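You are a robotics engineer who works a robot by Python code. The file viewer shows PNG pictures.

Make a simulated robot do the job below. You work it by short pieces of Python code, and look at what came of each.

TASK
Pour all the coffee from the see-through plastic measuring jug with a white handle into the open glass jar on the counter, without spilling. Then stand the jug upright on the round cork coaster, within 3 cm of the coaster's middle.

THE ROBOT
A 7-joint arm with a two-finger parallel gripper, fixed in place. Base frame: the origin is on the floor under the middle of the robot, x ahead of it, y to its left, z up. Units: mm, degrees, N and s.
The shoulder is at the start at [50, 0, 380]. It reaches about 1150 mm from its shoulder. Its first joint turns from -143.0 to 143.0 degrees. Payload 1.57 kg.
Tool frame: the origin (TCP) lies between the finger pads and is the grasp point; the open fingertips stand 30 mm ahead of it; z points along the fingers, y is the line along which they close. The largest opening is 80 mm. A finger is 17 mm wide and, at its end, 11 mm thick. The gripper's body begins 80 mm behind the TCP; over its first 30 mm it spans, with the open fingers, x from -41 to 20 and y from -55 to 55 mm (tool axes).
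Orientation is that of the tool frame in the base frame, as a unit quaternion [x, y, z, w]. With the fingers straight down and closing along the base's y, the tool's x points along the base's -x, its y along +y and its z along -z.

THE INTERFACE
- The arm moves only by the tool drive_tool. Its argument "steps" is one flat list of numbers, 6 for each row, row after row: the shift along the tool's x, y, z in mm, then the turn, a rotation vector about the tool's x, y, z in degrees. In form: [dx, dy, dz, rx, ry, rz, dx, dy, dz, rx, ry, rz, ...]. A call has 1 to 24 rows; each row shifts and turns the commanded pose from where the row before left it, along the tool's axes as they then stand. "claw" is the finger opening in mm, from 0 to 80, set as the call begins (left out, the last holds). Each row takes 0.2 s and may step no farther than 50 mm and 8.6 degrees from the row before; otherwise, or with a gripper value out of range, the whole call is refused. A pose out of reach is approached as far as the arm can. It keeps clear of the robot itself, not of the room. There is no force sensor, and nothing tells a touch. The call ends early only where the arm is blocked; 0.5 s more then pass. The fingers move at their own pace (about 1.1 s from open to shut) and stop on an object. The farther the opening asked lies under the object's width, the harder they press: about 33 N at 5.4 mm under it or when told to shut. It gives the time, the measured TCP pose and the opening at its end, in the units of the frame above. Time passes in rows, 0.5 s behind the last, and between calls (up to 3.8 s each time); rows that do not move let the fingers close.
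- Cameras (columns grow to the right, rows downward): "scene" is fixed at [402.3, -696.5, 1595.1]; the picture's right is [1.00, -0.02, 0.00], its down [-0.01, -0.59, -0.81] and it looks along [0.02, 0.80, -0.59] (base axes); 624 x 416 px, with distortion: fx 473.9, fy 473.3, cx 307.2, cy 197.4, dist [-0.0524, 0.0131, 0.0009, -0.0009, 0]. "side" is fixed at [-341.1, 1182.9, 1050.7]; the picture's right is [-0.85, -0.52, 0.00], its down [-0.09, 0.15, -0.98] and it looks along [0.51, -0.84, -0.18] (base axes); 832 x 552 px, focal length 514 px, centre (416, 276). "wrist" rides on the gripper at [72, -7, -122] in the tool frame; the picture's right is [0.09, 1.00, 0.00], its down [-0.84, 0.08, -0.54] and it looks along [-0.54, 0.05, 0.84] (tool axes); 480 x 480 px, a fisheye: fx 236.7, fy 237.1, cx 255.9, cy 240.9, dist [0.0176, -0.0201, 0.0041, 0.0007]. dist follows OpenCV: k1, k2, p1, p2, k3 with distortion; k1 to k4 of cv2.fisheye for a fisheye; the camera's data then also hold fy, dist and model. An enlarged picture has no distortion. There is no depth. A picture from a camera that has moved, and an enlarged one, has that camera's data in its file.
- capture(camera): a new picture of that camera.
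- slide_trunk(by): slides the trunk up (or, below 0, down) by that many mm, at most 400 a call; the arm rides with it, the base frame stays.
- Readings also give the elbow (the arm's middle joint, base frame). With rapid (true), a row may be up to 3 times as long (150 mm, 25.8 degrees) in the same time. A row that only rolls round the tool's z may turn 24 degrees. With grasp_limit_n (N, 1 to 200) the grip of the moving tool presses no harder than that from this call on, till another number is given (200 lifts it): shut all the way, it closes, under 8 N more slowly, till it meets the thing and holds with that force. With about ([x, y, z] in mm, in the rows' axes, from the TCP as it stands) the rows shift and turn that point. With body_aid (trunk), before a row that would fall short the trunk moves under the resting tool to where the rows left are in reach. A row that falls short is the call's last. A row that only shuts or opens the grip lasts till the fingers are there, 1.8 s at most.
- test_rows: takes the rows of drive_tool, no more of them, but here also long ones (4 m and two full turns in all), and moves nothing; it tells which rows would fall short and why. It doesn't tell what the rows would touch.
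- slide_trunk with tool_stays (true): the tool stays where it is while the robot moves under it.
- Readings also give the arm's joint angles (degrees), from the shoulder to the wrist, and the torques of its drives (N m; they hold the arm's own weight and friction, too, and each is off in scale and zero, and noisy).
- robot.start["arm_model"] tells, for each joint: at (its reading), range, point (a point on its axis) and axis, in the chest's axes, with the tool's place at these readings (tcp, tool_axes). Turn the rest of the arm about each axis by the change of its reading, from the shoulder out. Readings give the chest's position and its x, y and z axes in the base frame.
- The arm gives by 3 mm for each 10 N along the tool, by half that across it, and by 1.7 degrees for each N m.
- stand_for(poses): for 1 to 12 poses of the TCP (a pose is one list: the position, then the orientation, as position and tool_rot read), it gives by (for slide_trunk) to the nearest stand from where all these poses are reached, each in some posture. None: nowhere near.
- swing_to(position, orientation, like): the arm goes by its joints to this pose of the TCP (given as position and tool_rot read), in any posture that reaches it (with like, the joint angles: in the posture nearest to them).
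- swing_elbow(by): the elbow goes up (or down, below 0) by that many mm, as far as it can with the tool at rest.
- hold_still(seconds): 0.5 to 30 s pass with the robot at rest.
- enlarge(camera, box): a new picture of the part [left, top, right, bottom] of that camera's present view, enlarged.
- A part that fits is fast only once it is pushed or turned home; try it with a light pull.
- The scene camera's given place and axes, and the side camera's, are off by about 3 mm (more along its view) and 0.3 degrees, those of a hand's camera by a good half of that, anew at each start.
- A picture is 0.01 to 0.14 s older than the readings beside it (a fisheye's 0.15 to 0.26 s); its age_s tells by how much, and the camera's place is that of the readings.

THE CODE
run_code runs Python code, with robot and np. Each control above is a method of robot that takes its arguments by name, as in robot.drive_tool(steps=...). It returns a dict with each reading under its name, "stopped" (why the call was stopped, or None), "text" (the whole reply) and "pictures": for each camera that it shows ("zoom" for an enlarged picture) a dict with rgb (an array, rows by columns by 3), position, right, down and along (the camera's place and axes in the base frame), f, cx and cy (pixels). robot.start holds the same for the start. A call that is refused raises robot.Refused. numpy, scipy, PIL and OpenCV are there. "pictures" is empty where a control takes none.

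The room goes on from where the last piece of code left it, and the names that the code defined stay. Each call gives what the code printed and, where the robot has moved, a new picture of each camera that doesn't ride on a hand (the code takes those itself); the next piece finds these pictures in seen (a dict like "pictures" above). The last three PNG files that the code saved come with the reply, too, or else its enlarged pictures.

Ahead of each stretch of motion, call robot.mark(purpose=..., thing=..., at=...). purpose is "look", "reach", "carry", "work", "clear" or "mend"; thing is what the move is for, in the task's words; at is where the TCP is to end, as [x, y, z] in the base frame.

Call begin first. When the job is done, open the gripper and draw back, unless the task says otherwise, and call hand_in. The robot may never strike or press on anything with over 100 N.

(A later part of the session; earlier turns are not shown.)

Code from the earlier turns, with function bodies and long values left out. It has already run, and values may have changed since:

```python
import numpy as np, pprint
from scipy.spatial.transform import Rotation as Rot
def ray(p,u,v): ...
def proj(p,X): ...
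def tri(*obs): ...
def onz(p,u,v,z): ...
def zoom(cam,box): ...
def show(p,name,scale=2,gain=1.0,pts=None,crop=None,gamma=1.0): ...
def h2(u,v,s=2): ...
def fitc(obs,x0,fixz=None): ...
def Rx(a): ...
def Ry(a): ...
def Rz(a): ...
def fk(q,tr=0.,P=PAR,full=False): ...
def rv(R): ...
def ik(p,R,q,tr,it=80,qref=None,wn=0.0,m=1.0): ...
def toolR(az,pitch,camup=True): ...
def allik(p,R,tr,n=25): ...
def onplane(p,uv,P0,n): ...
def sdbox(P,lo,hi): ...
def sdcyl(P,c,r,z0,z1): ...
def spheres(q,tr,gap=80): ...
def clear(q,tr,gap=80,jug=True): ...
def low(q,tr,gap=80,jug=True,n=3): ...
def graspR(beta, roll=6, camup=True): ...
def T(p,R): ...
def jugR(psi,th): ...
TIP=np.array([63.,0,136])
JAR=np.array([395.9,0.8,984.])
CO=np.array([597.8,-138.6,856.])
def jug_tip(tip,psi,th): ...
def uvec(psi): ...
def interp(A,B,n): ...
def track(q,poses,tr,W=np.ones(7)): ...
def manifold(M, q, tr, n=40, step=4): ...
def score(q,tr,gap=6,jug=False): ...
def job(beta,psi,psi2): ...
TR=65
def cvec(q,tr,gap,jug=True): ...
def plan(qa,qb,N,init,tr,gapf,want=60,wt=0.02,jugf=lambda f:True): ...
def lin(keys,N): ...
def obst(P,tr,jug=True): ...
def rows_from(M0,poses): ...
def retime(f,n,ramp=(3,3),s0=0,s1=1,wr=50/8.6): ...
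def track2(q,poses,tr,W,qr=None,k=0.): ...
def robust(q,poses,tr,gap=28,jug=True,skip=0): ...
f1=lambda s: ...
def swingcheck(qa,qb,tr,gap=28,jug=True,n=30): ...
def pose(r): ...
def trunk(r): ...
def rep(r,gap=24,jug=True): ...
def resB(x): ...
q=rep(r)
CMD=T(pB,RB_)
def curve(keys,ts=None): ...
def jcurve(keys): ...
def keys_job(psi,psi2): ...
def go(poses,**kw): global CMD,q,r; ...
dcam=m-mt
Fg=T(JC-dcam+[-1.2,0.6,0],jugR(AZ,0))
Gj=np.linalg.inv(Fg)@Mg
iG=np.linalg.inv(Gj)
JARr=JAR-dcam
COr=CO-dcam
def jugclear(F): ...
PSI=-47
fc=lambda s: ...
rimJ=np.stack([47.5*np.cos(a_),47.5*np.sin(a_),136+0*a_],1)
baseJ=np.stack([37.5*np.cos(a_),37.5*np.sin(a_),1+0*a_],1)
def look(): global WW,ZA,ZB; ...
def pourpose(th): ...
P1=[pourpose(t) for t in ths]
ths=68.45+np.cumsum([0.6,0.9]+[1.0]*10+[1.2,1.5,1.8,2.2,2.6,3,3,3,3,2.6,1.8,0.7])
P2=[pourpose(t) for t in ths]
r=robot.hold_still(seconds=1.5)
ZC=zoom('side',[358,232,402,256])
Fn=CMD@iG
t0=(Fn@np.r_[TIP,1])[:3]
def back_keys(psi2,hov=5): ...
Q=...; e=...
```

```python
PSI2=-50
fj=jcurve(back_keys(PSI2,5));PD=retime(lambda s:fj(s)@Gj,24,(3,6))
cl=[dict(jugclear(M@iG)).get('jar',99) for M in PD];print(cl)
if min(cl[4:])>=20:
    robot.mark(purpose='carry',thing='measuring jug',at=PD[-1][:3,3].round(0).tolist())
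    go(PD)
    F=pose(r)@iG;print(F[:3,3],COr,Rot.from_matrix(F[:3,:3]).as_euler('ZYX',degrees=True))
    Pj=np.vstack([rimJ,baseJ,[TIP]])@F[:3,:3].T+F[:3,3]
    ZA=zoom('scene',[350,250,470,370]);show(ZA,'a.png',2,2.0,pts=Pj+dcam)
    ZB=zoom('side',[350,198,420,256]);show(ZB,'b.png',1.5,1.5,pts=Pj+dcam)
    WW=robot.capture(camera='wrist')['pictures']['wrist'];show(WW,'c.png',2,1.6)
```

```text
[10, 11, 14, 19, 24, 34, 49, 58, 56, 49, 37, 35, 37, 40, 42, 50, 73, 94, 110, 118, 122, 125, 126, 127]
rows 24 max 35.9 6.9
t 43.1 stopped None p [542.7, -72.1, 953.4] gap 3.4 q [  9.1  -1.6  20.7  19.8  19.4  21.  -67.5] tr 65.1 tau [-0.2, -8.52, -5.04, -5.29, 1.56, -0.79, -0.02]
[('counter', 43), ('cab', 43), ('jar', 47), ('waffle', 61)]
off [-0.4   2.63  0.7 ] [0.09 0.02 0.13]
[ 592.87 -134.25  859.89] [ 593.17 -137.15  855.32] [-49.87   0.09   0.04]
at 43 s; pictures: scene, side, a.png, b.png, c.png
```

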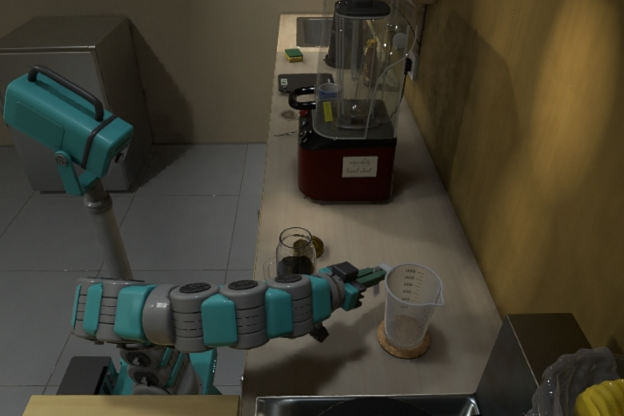

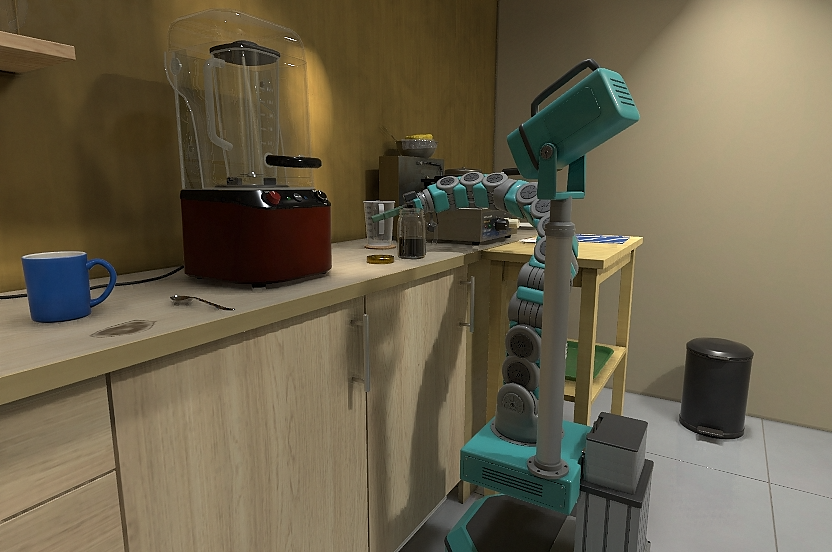

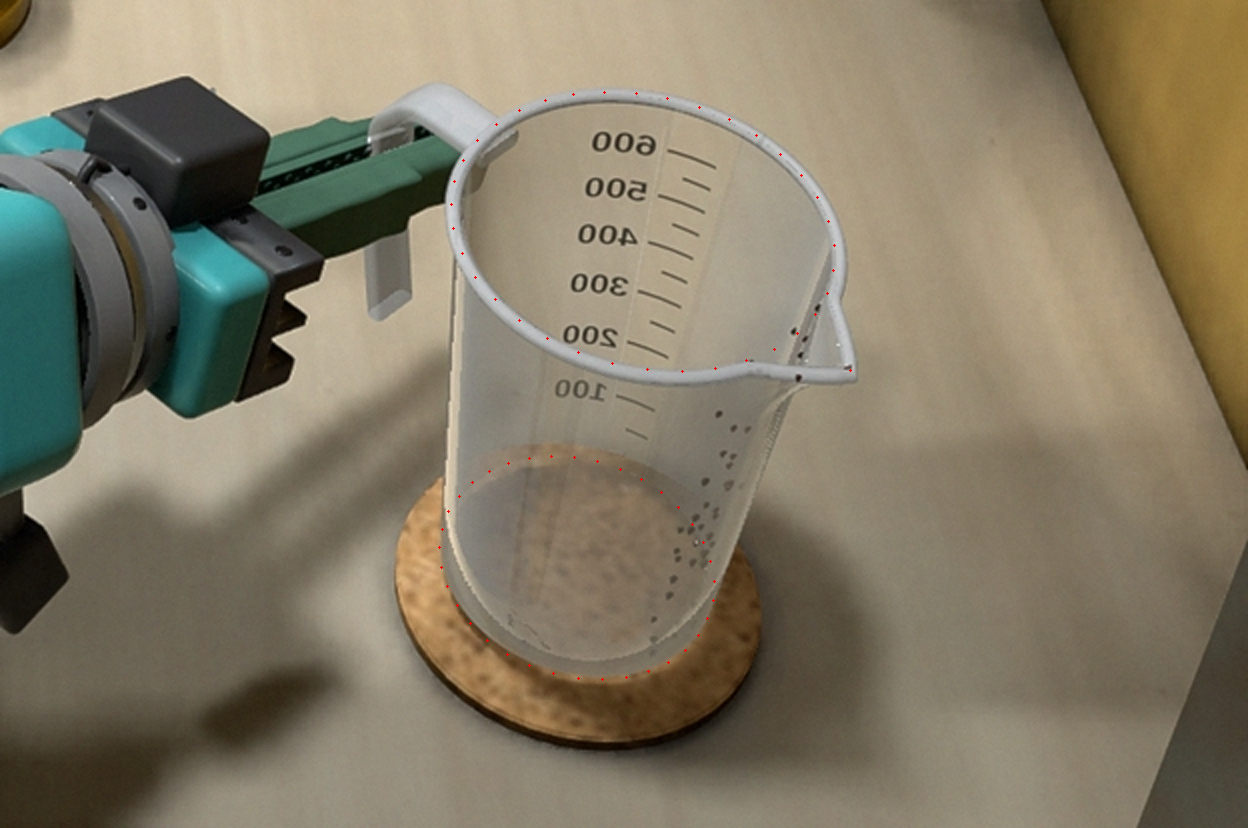

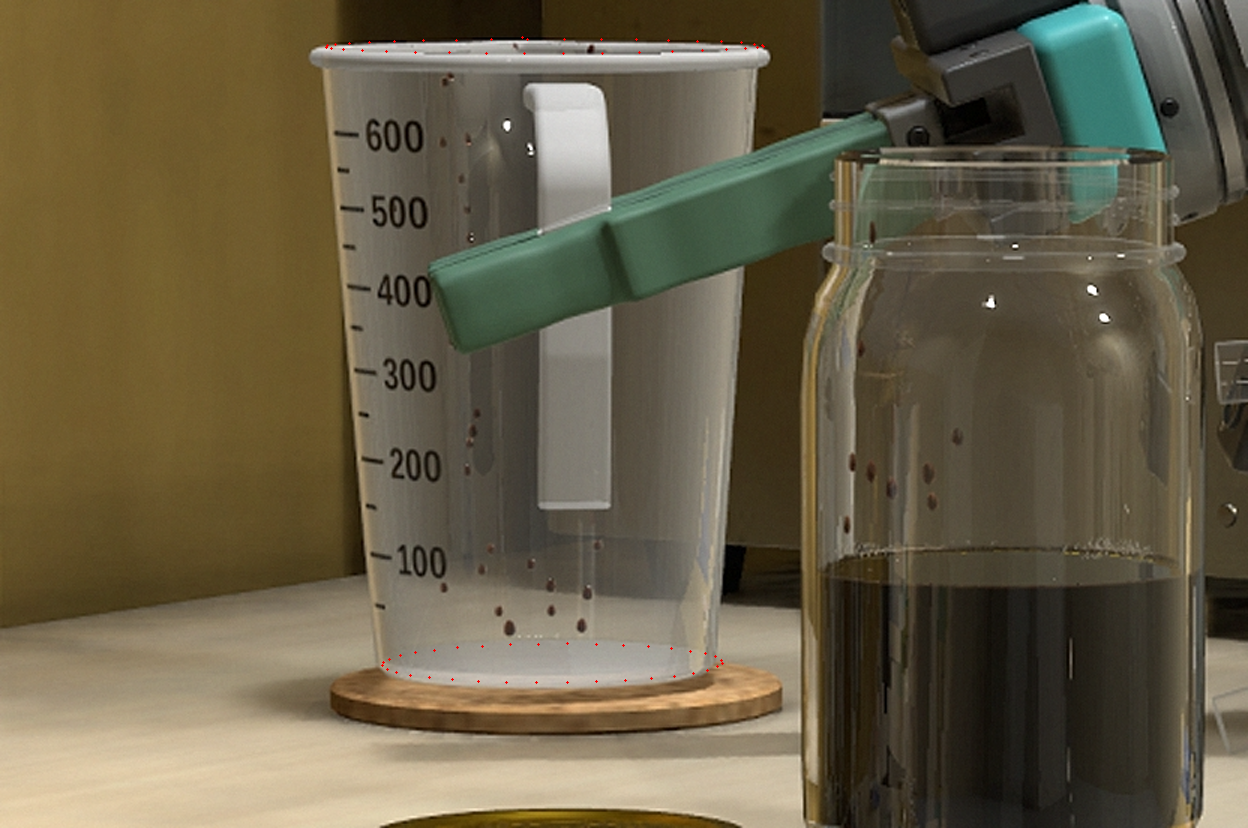

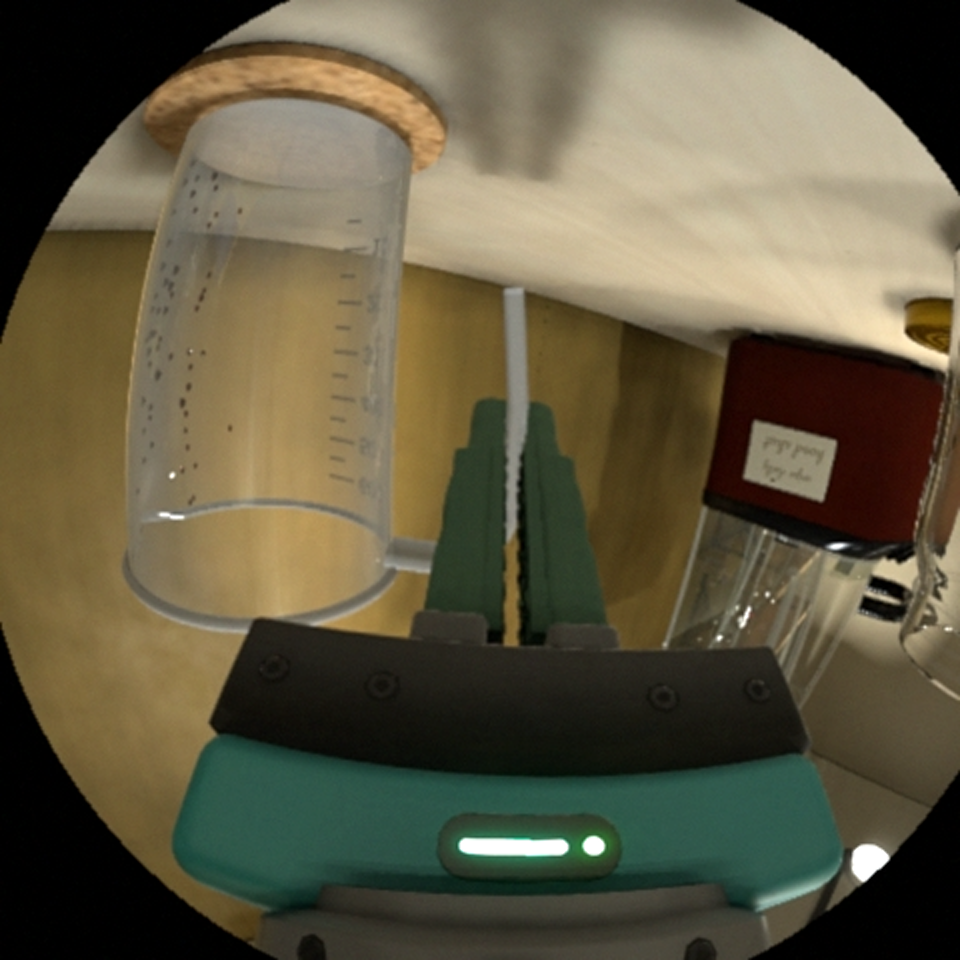

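```python
P=[]
for f in (0.3,0.7,1):
    M=CMD.copy();M[:3,3]+=f*np.array([-0.5,-2,-4.8]);P.append(M)
robot.mark(purpose='carry',thing='measuring jug',at=P[-1][:3,3].round(0).tolist())
go(P)
ZB=zoom('side',[350,198,420,256]);show(ZB,'b.png',1.5,1.5)
```

```text
rows 3 max 2.1 0.0
t 44.0 stopped None p [542.2, -75.8, 949.2] gap 3.4 q [  9.4  -1.6  21.   19.9  19.   21.  -68.1] tr 65.1 tau [-0.06, -5.51, -4.02, -2.54, 1.11, -0.23, 0.1]
[('counter', 39), ('cab', 39), ('jar', 49), ('waffle', 57)]
off [-0.4   0.93  1.3 ] [-0.06 -0.03  0.15]
at 44 s; pictures: scene, side, b.png
```

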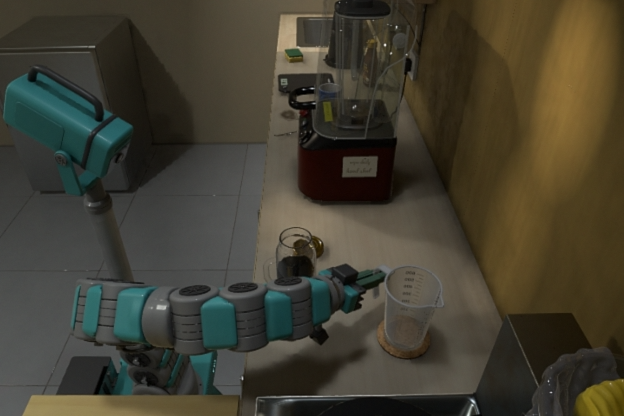

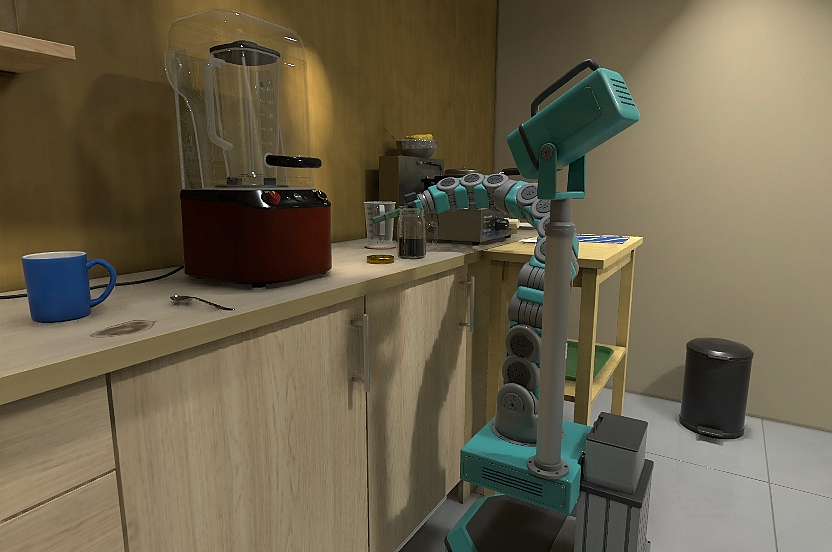

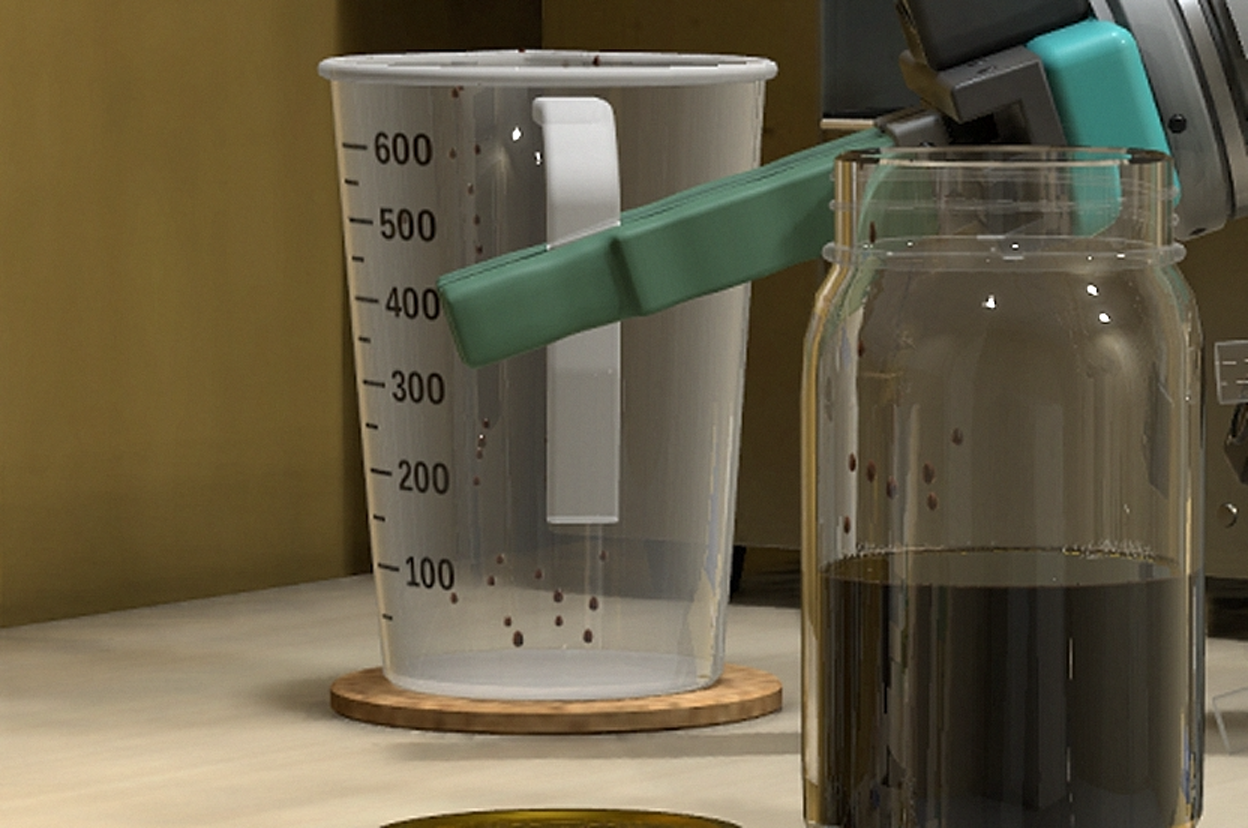

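```python
Fp=pose(r)@iG
A=CMD.copy();z=A[:3,2]
def off(b,v): M=A.copy();M[:3,3]+=-b*z+np.array(v,float);return M
PR1=[off(4,[0,0,0]),off(15,[0,0,0]),off(31,[0,0,0]),off(48,[0,0,2]),off(61,[-2,1,12]),off(69,[-6,3,28]),off(72,[-10,5,42]),off(73,[-12,6,48])]
PR2=[off(73,[-15,8,53]),off(73,[-24,13,66]),off(73,[-36,20,81]),off(73,[-48,27,95]),off(73,[-56,32,104]),off(73,[-59,34,107])]
Q,e=track(q,PR1+PR2,TR)
ok=True
for i,x in enumerate(Q):
    gap=24 if i<len(PR1) else 80
    Ps,rs=spheres(x,TR,gap);dj=(sdcyl(Ps,Fp[:2,3],50,855,993)-rs).min()
    print(i,fk(x,TR)[0].round(0),low(x,TR,gap,False,2),round(dj))
    ok&=low(x,TR,gap,False,1)[0][1]>30 and (i<len(PR1) or dj>15)
if ok:
    robot.mark(purpose='clear',thing='measuring jug',at=PR2[-1][:3,3].round(0).tolist())
    r=robot.drive_tool(steps=[0]*6,claw=24);rep(r,24,False)
    if r['finger_gap']>20:
        go(PR1);go(PR2,claw=80)
        ZA=zoom('scene',[240,215,480,375]);show(ZA,'a.png',2,1.8)
        ZB=zoom('side',[350,190,450,266]);show(ZB,'b.png',1.5,1.5)
        ZD=zoom('scene',[350,250,470,370]);show(ZD,'c.png',2,2.0)
```

```text
0 [540. -79. 949.] [('counter', 38), ('cab', 38)] 1
1 [532. -86. 953.] [('counter', 42), ('cab', 42)] 3
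2 [520. -95. 958.] [('waffle', 46), ('counter', 47)] 3
3 [ 507. -106.  965.] [('waffle', 46), ('counter', 54)] 7
4 [ 496. -112.  979.] [('waffle', 54), ('counter', 68)] 14
5 [ 486. -115.  997.] [('waffle', 55), ('jar', 76)] 23
6 [ 480. -115. 1012.] [('waffle', 58), ('jar', 76)] 31
7 [ 477. -115. 1019.] [('waffle', 59), ('jar', 75)] 36
8 [ 474. -113. 1024.] [('jar', 48), ('waffle', 62)] 25
9 [ 465. -108. 1037.] [('jar', 49), ('waffle', 71)] 41
10 [ 453. -101. 1052.] [('jar', 54), ('mast', 74)] 61
11 [ 441.  -94. 1066.] [('jar', 64), ('mast', 72)] 80
12 [ 433.  -89. 1075.] [('jar', 72), ('mast', 72)] 93
13 [ 430.  -87. 1078.] [('mast', 71), ('jar', 75)] 97
t 44.8 stopped None p [542.6, -76.0, 948.7] gap 23.7 q [  9.4  -1.6  21.   19.9  18.9  21.  -68.1] tr 65.0 tau [-0.33, -8.18, -4.76, -4.47, 1.46, -0.52, 0.02]
[('counter', 39), ('cab', 39), ('jar', 49), ('waffle', 57)]
rows 8 max 21.2 0.0
t 46.9 stopped None p [476.1, -113.2, 1019.5] gap 23.7 q [ 11.7  -2.2  20.   15.9  19.   26.9 -61.5] tr 65.0 tau [-0.06, -5.45, -5.24, -4.01, 1.53, -0.51, -0.01]
[('waffle', 60), ('jar', 75), ('mast', 76), ('base', 86)]
off [-0.7   1.37  0.96] [-0.12 -0.05  0.24]
rows 6 max 20.4 0.0
t 48.9 stopped None p [429.5, -86.6, 1078.4] gap 79.7 q [ 10.7  -3.2  17.2  14.   21.6  29.3 -53.5] tr 65.1 tau [-0.09, -4.53, -5.3, -4.17, 1.51, -0.63, -0.07]
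[('mast', 72), ('jar', 76), ('base', 86), ('cart', 111)]
off [-0.3  -0.03  0.86] [-0.17  0.    0.05]
at 49 s; pictures: scene, side, a.png, b.png, c.png
```

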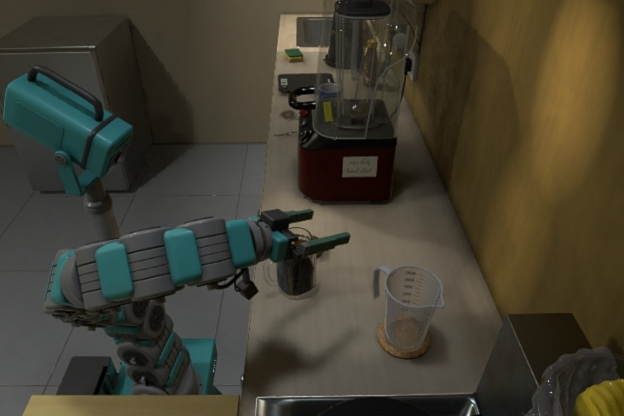

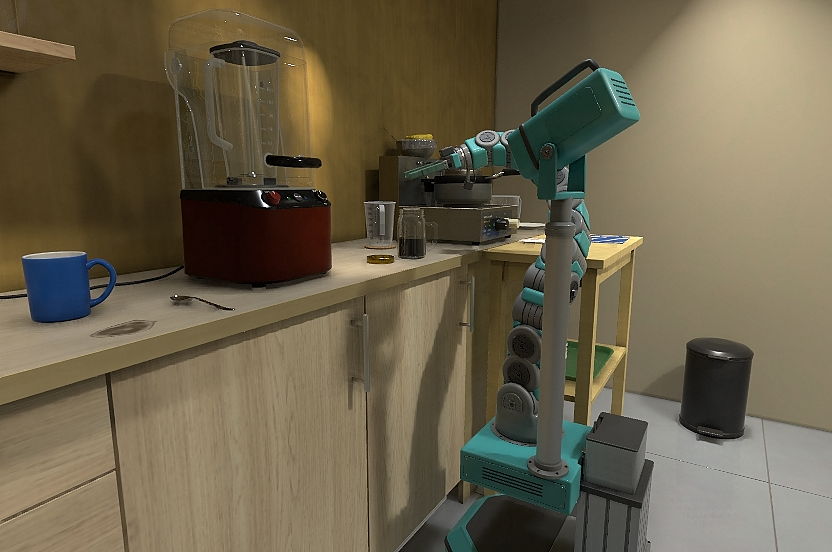

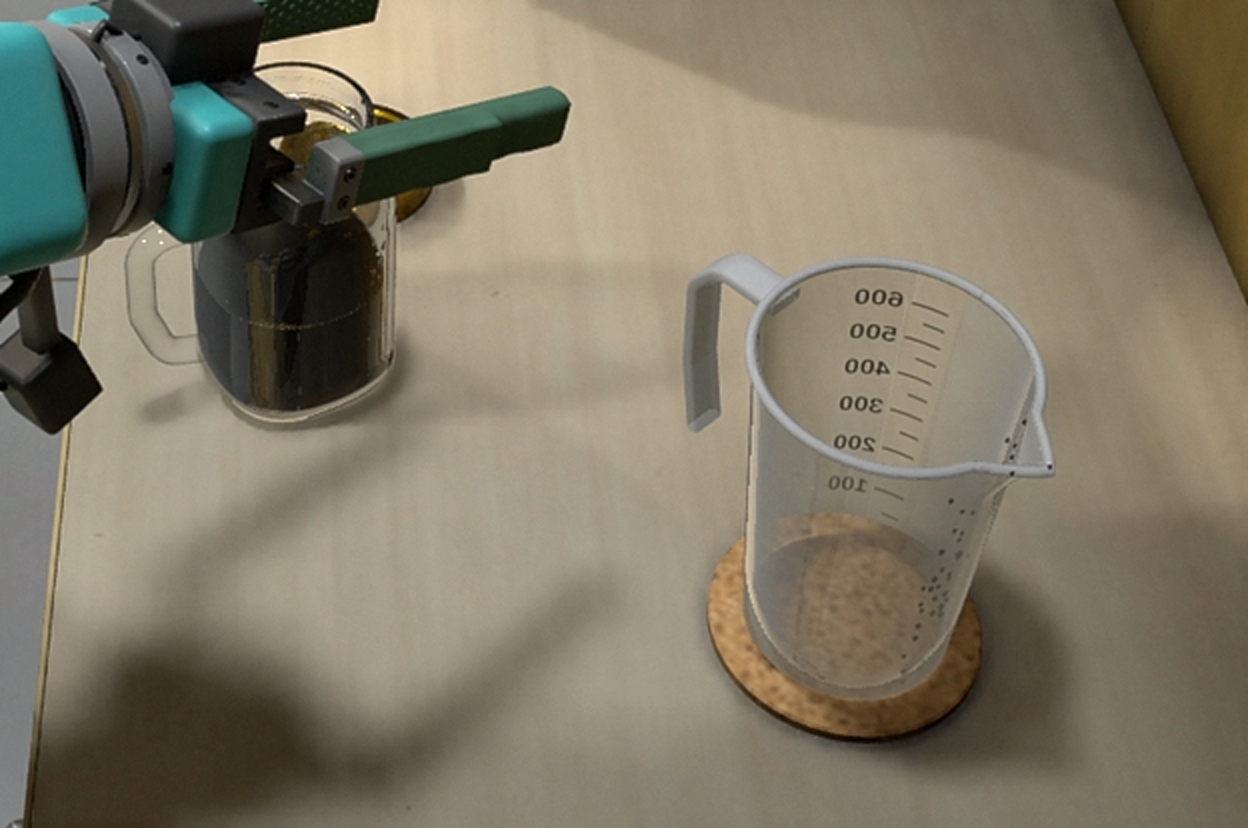

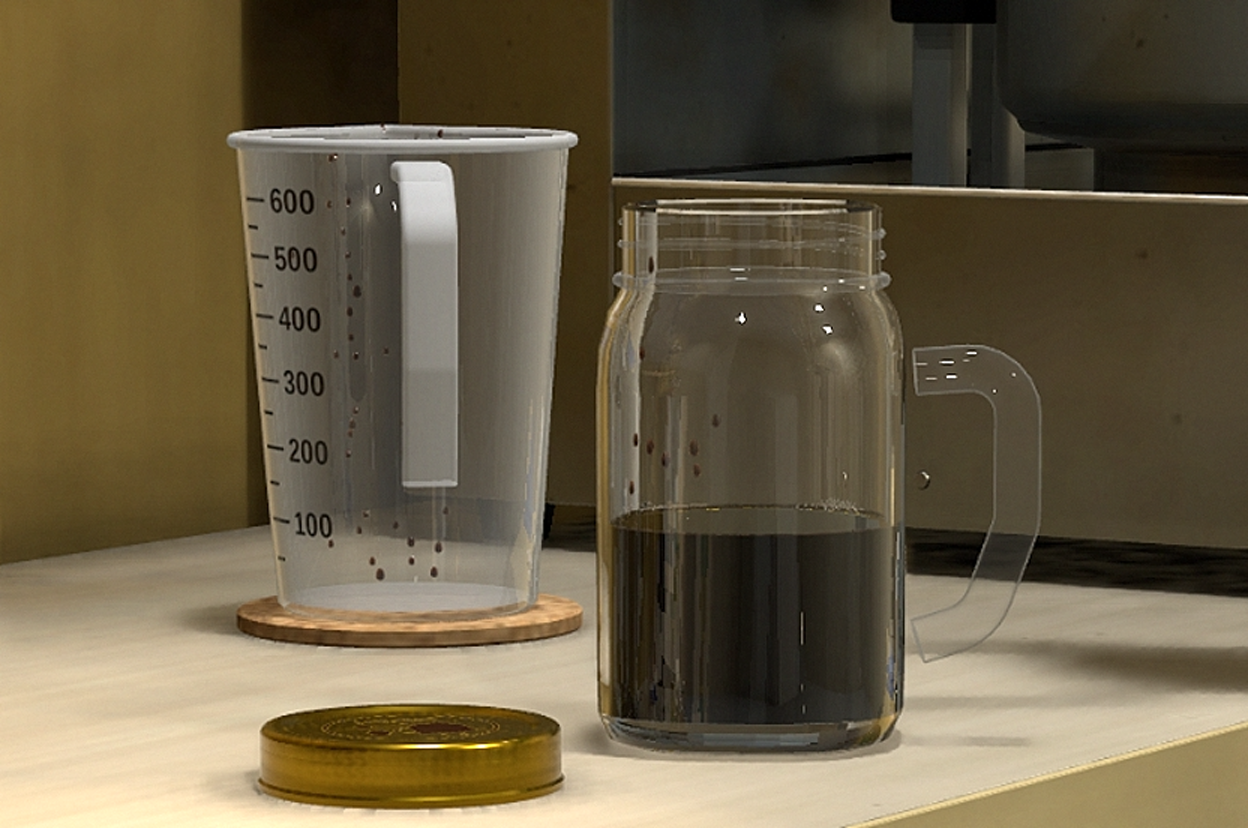

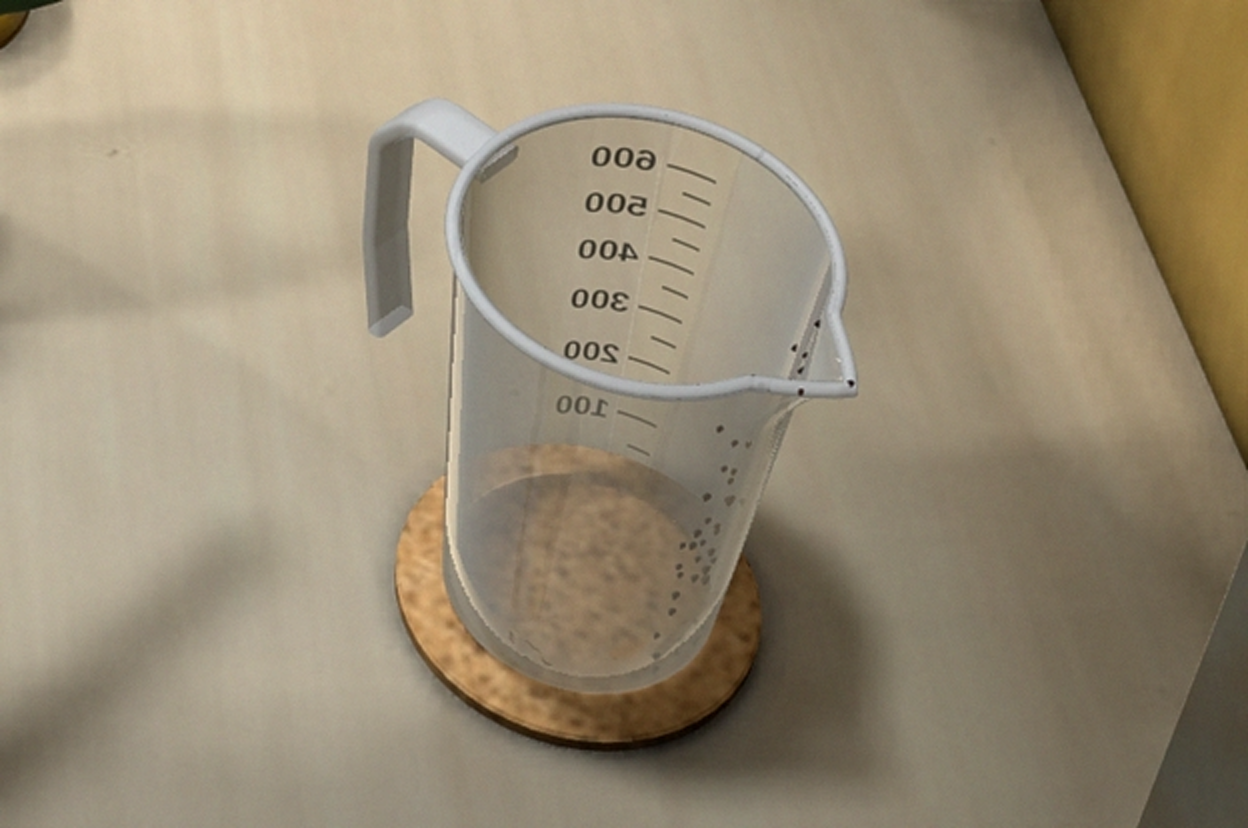

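```python
b=fitc([(ZD,[h2(*p) for p in [(444,580),(470,630),(520,670),(600,692),(670,681),(712,635)]])],[598,-138,857,37],fixz=857)
c=fitc([(ZD,[h2(*p) for p in [(395,565),(415,505),(560,444),(762,622),(720,700),(610,738),(500,715),(420,640)]])],[598,-138,856,50],fixz=856)
print(b,c,'offset mm',np.linalg.norm(b[0][:2]-c[0][:2]))
```

```text
(array([ 599.61, -135.95,  857.  ,   38.27]), np.float64(1.2918828631874297)) (array([ 598.  , -138.27,  856.  ,   49.72]), np.float64(1.0990377668191944)) offset mm 2.828041982873829
at 49 s; pictures: none, as the robot has not moved
```

Request:
hand_in()

```text
Handed in.
```

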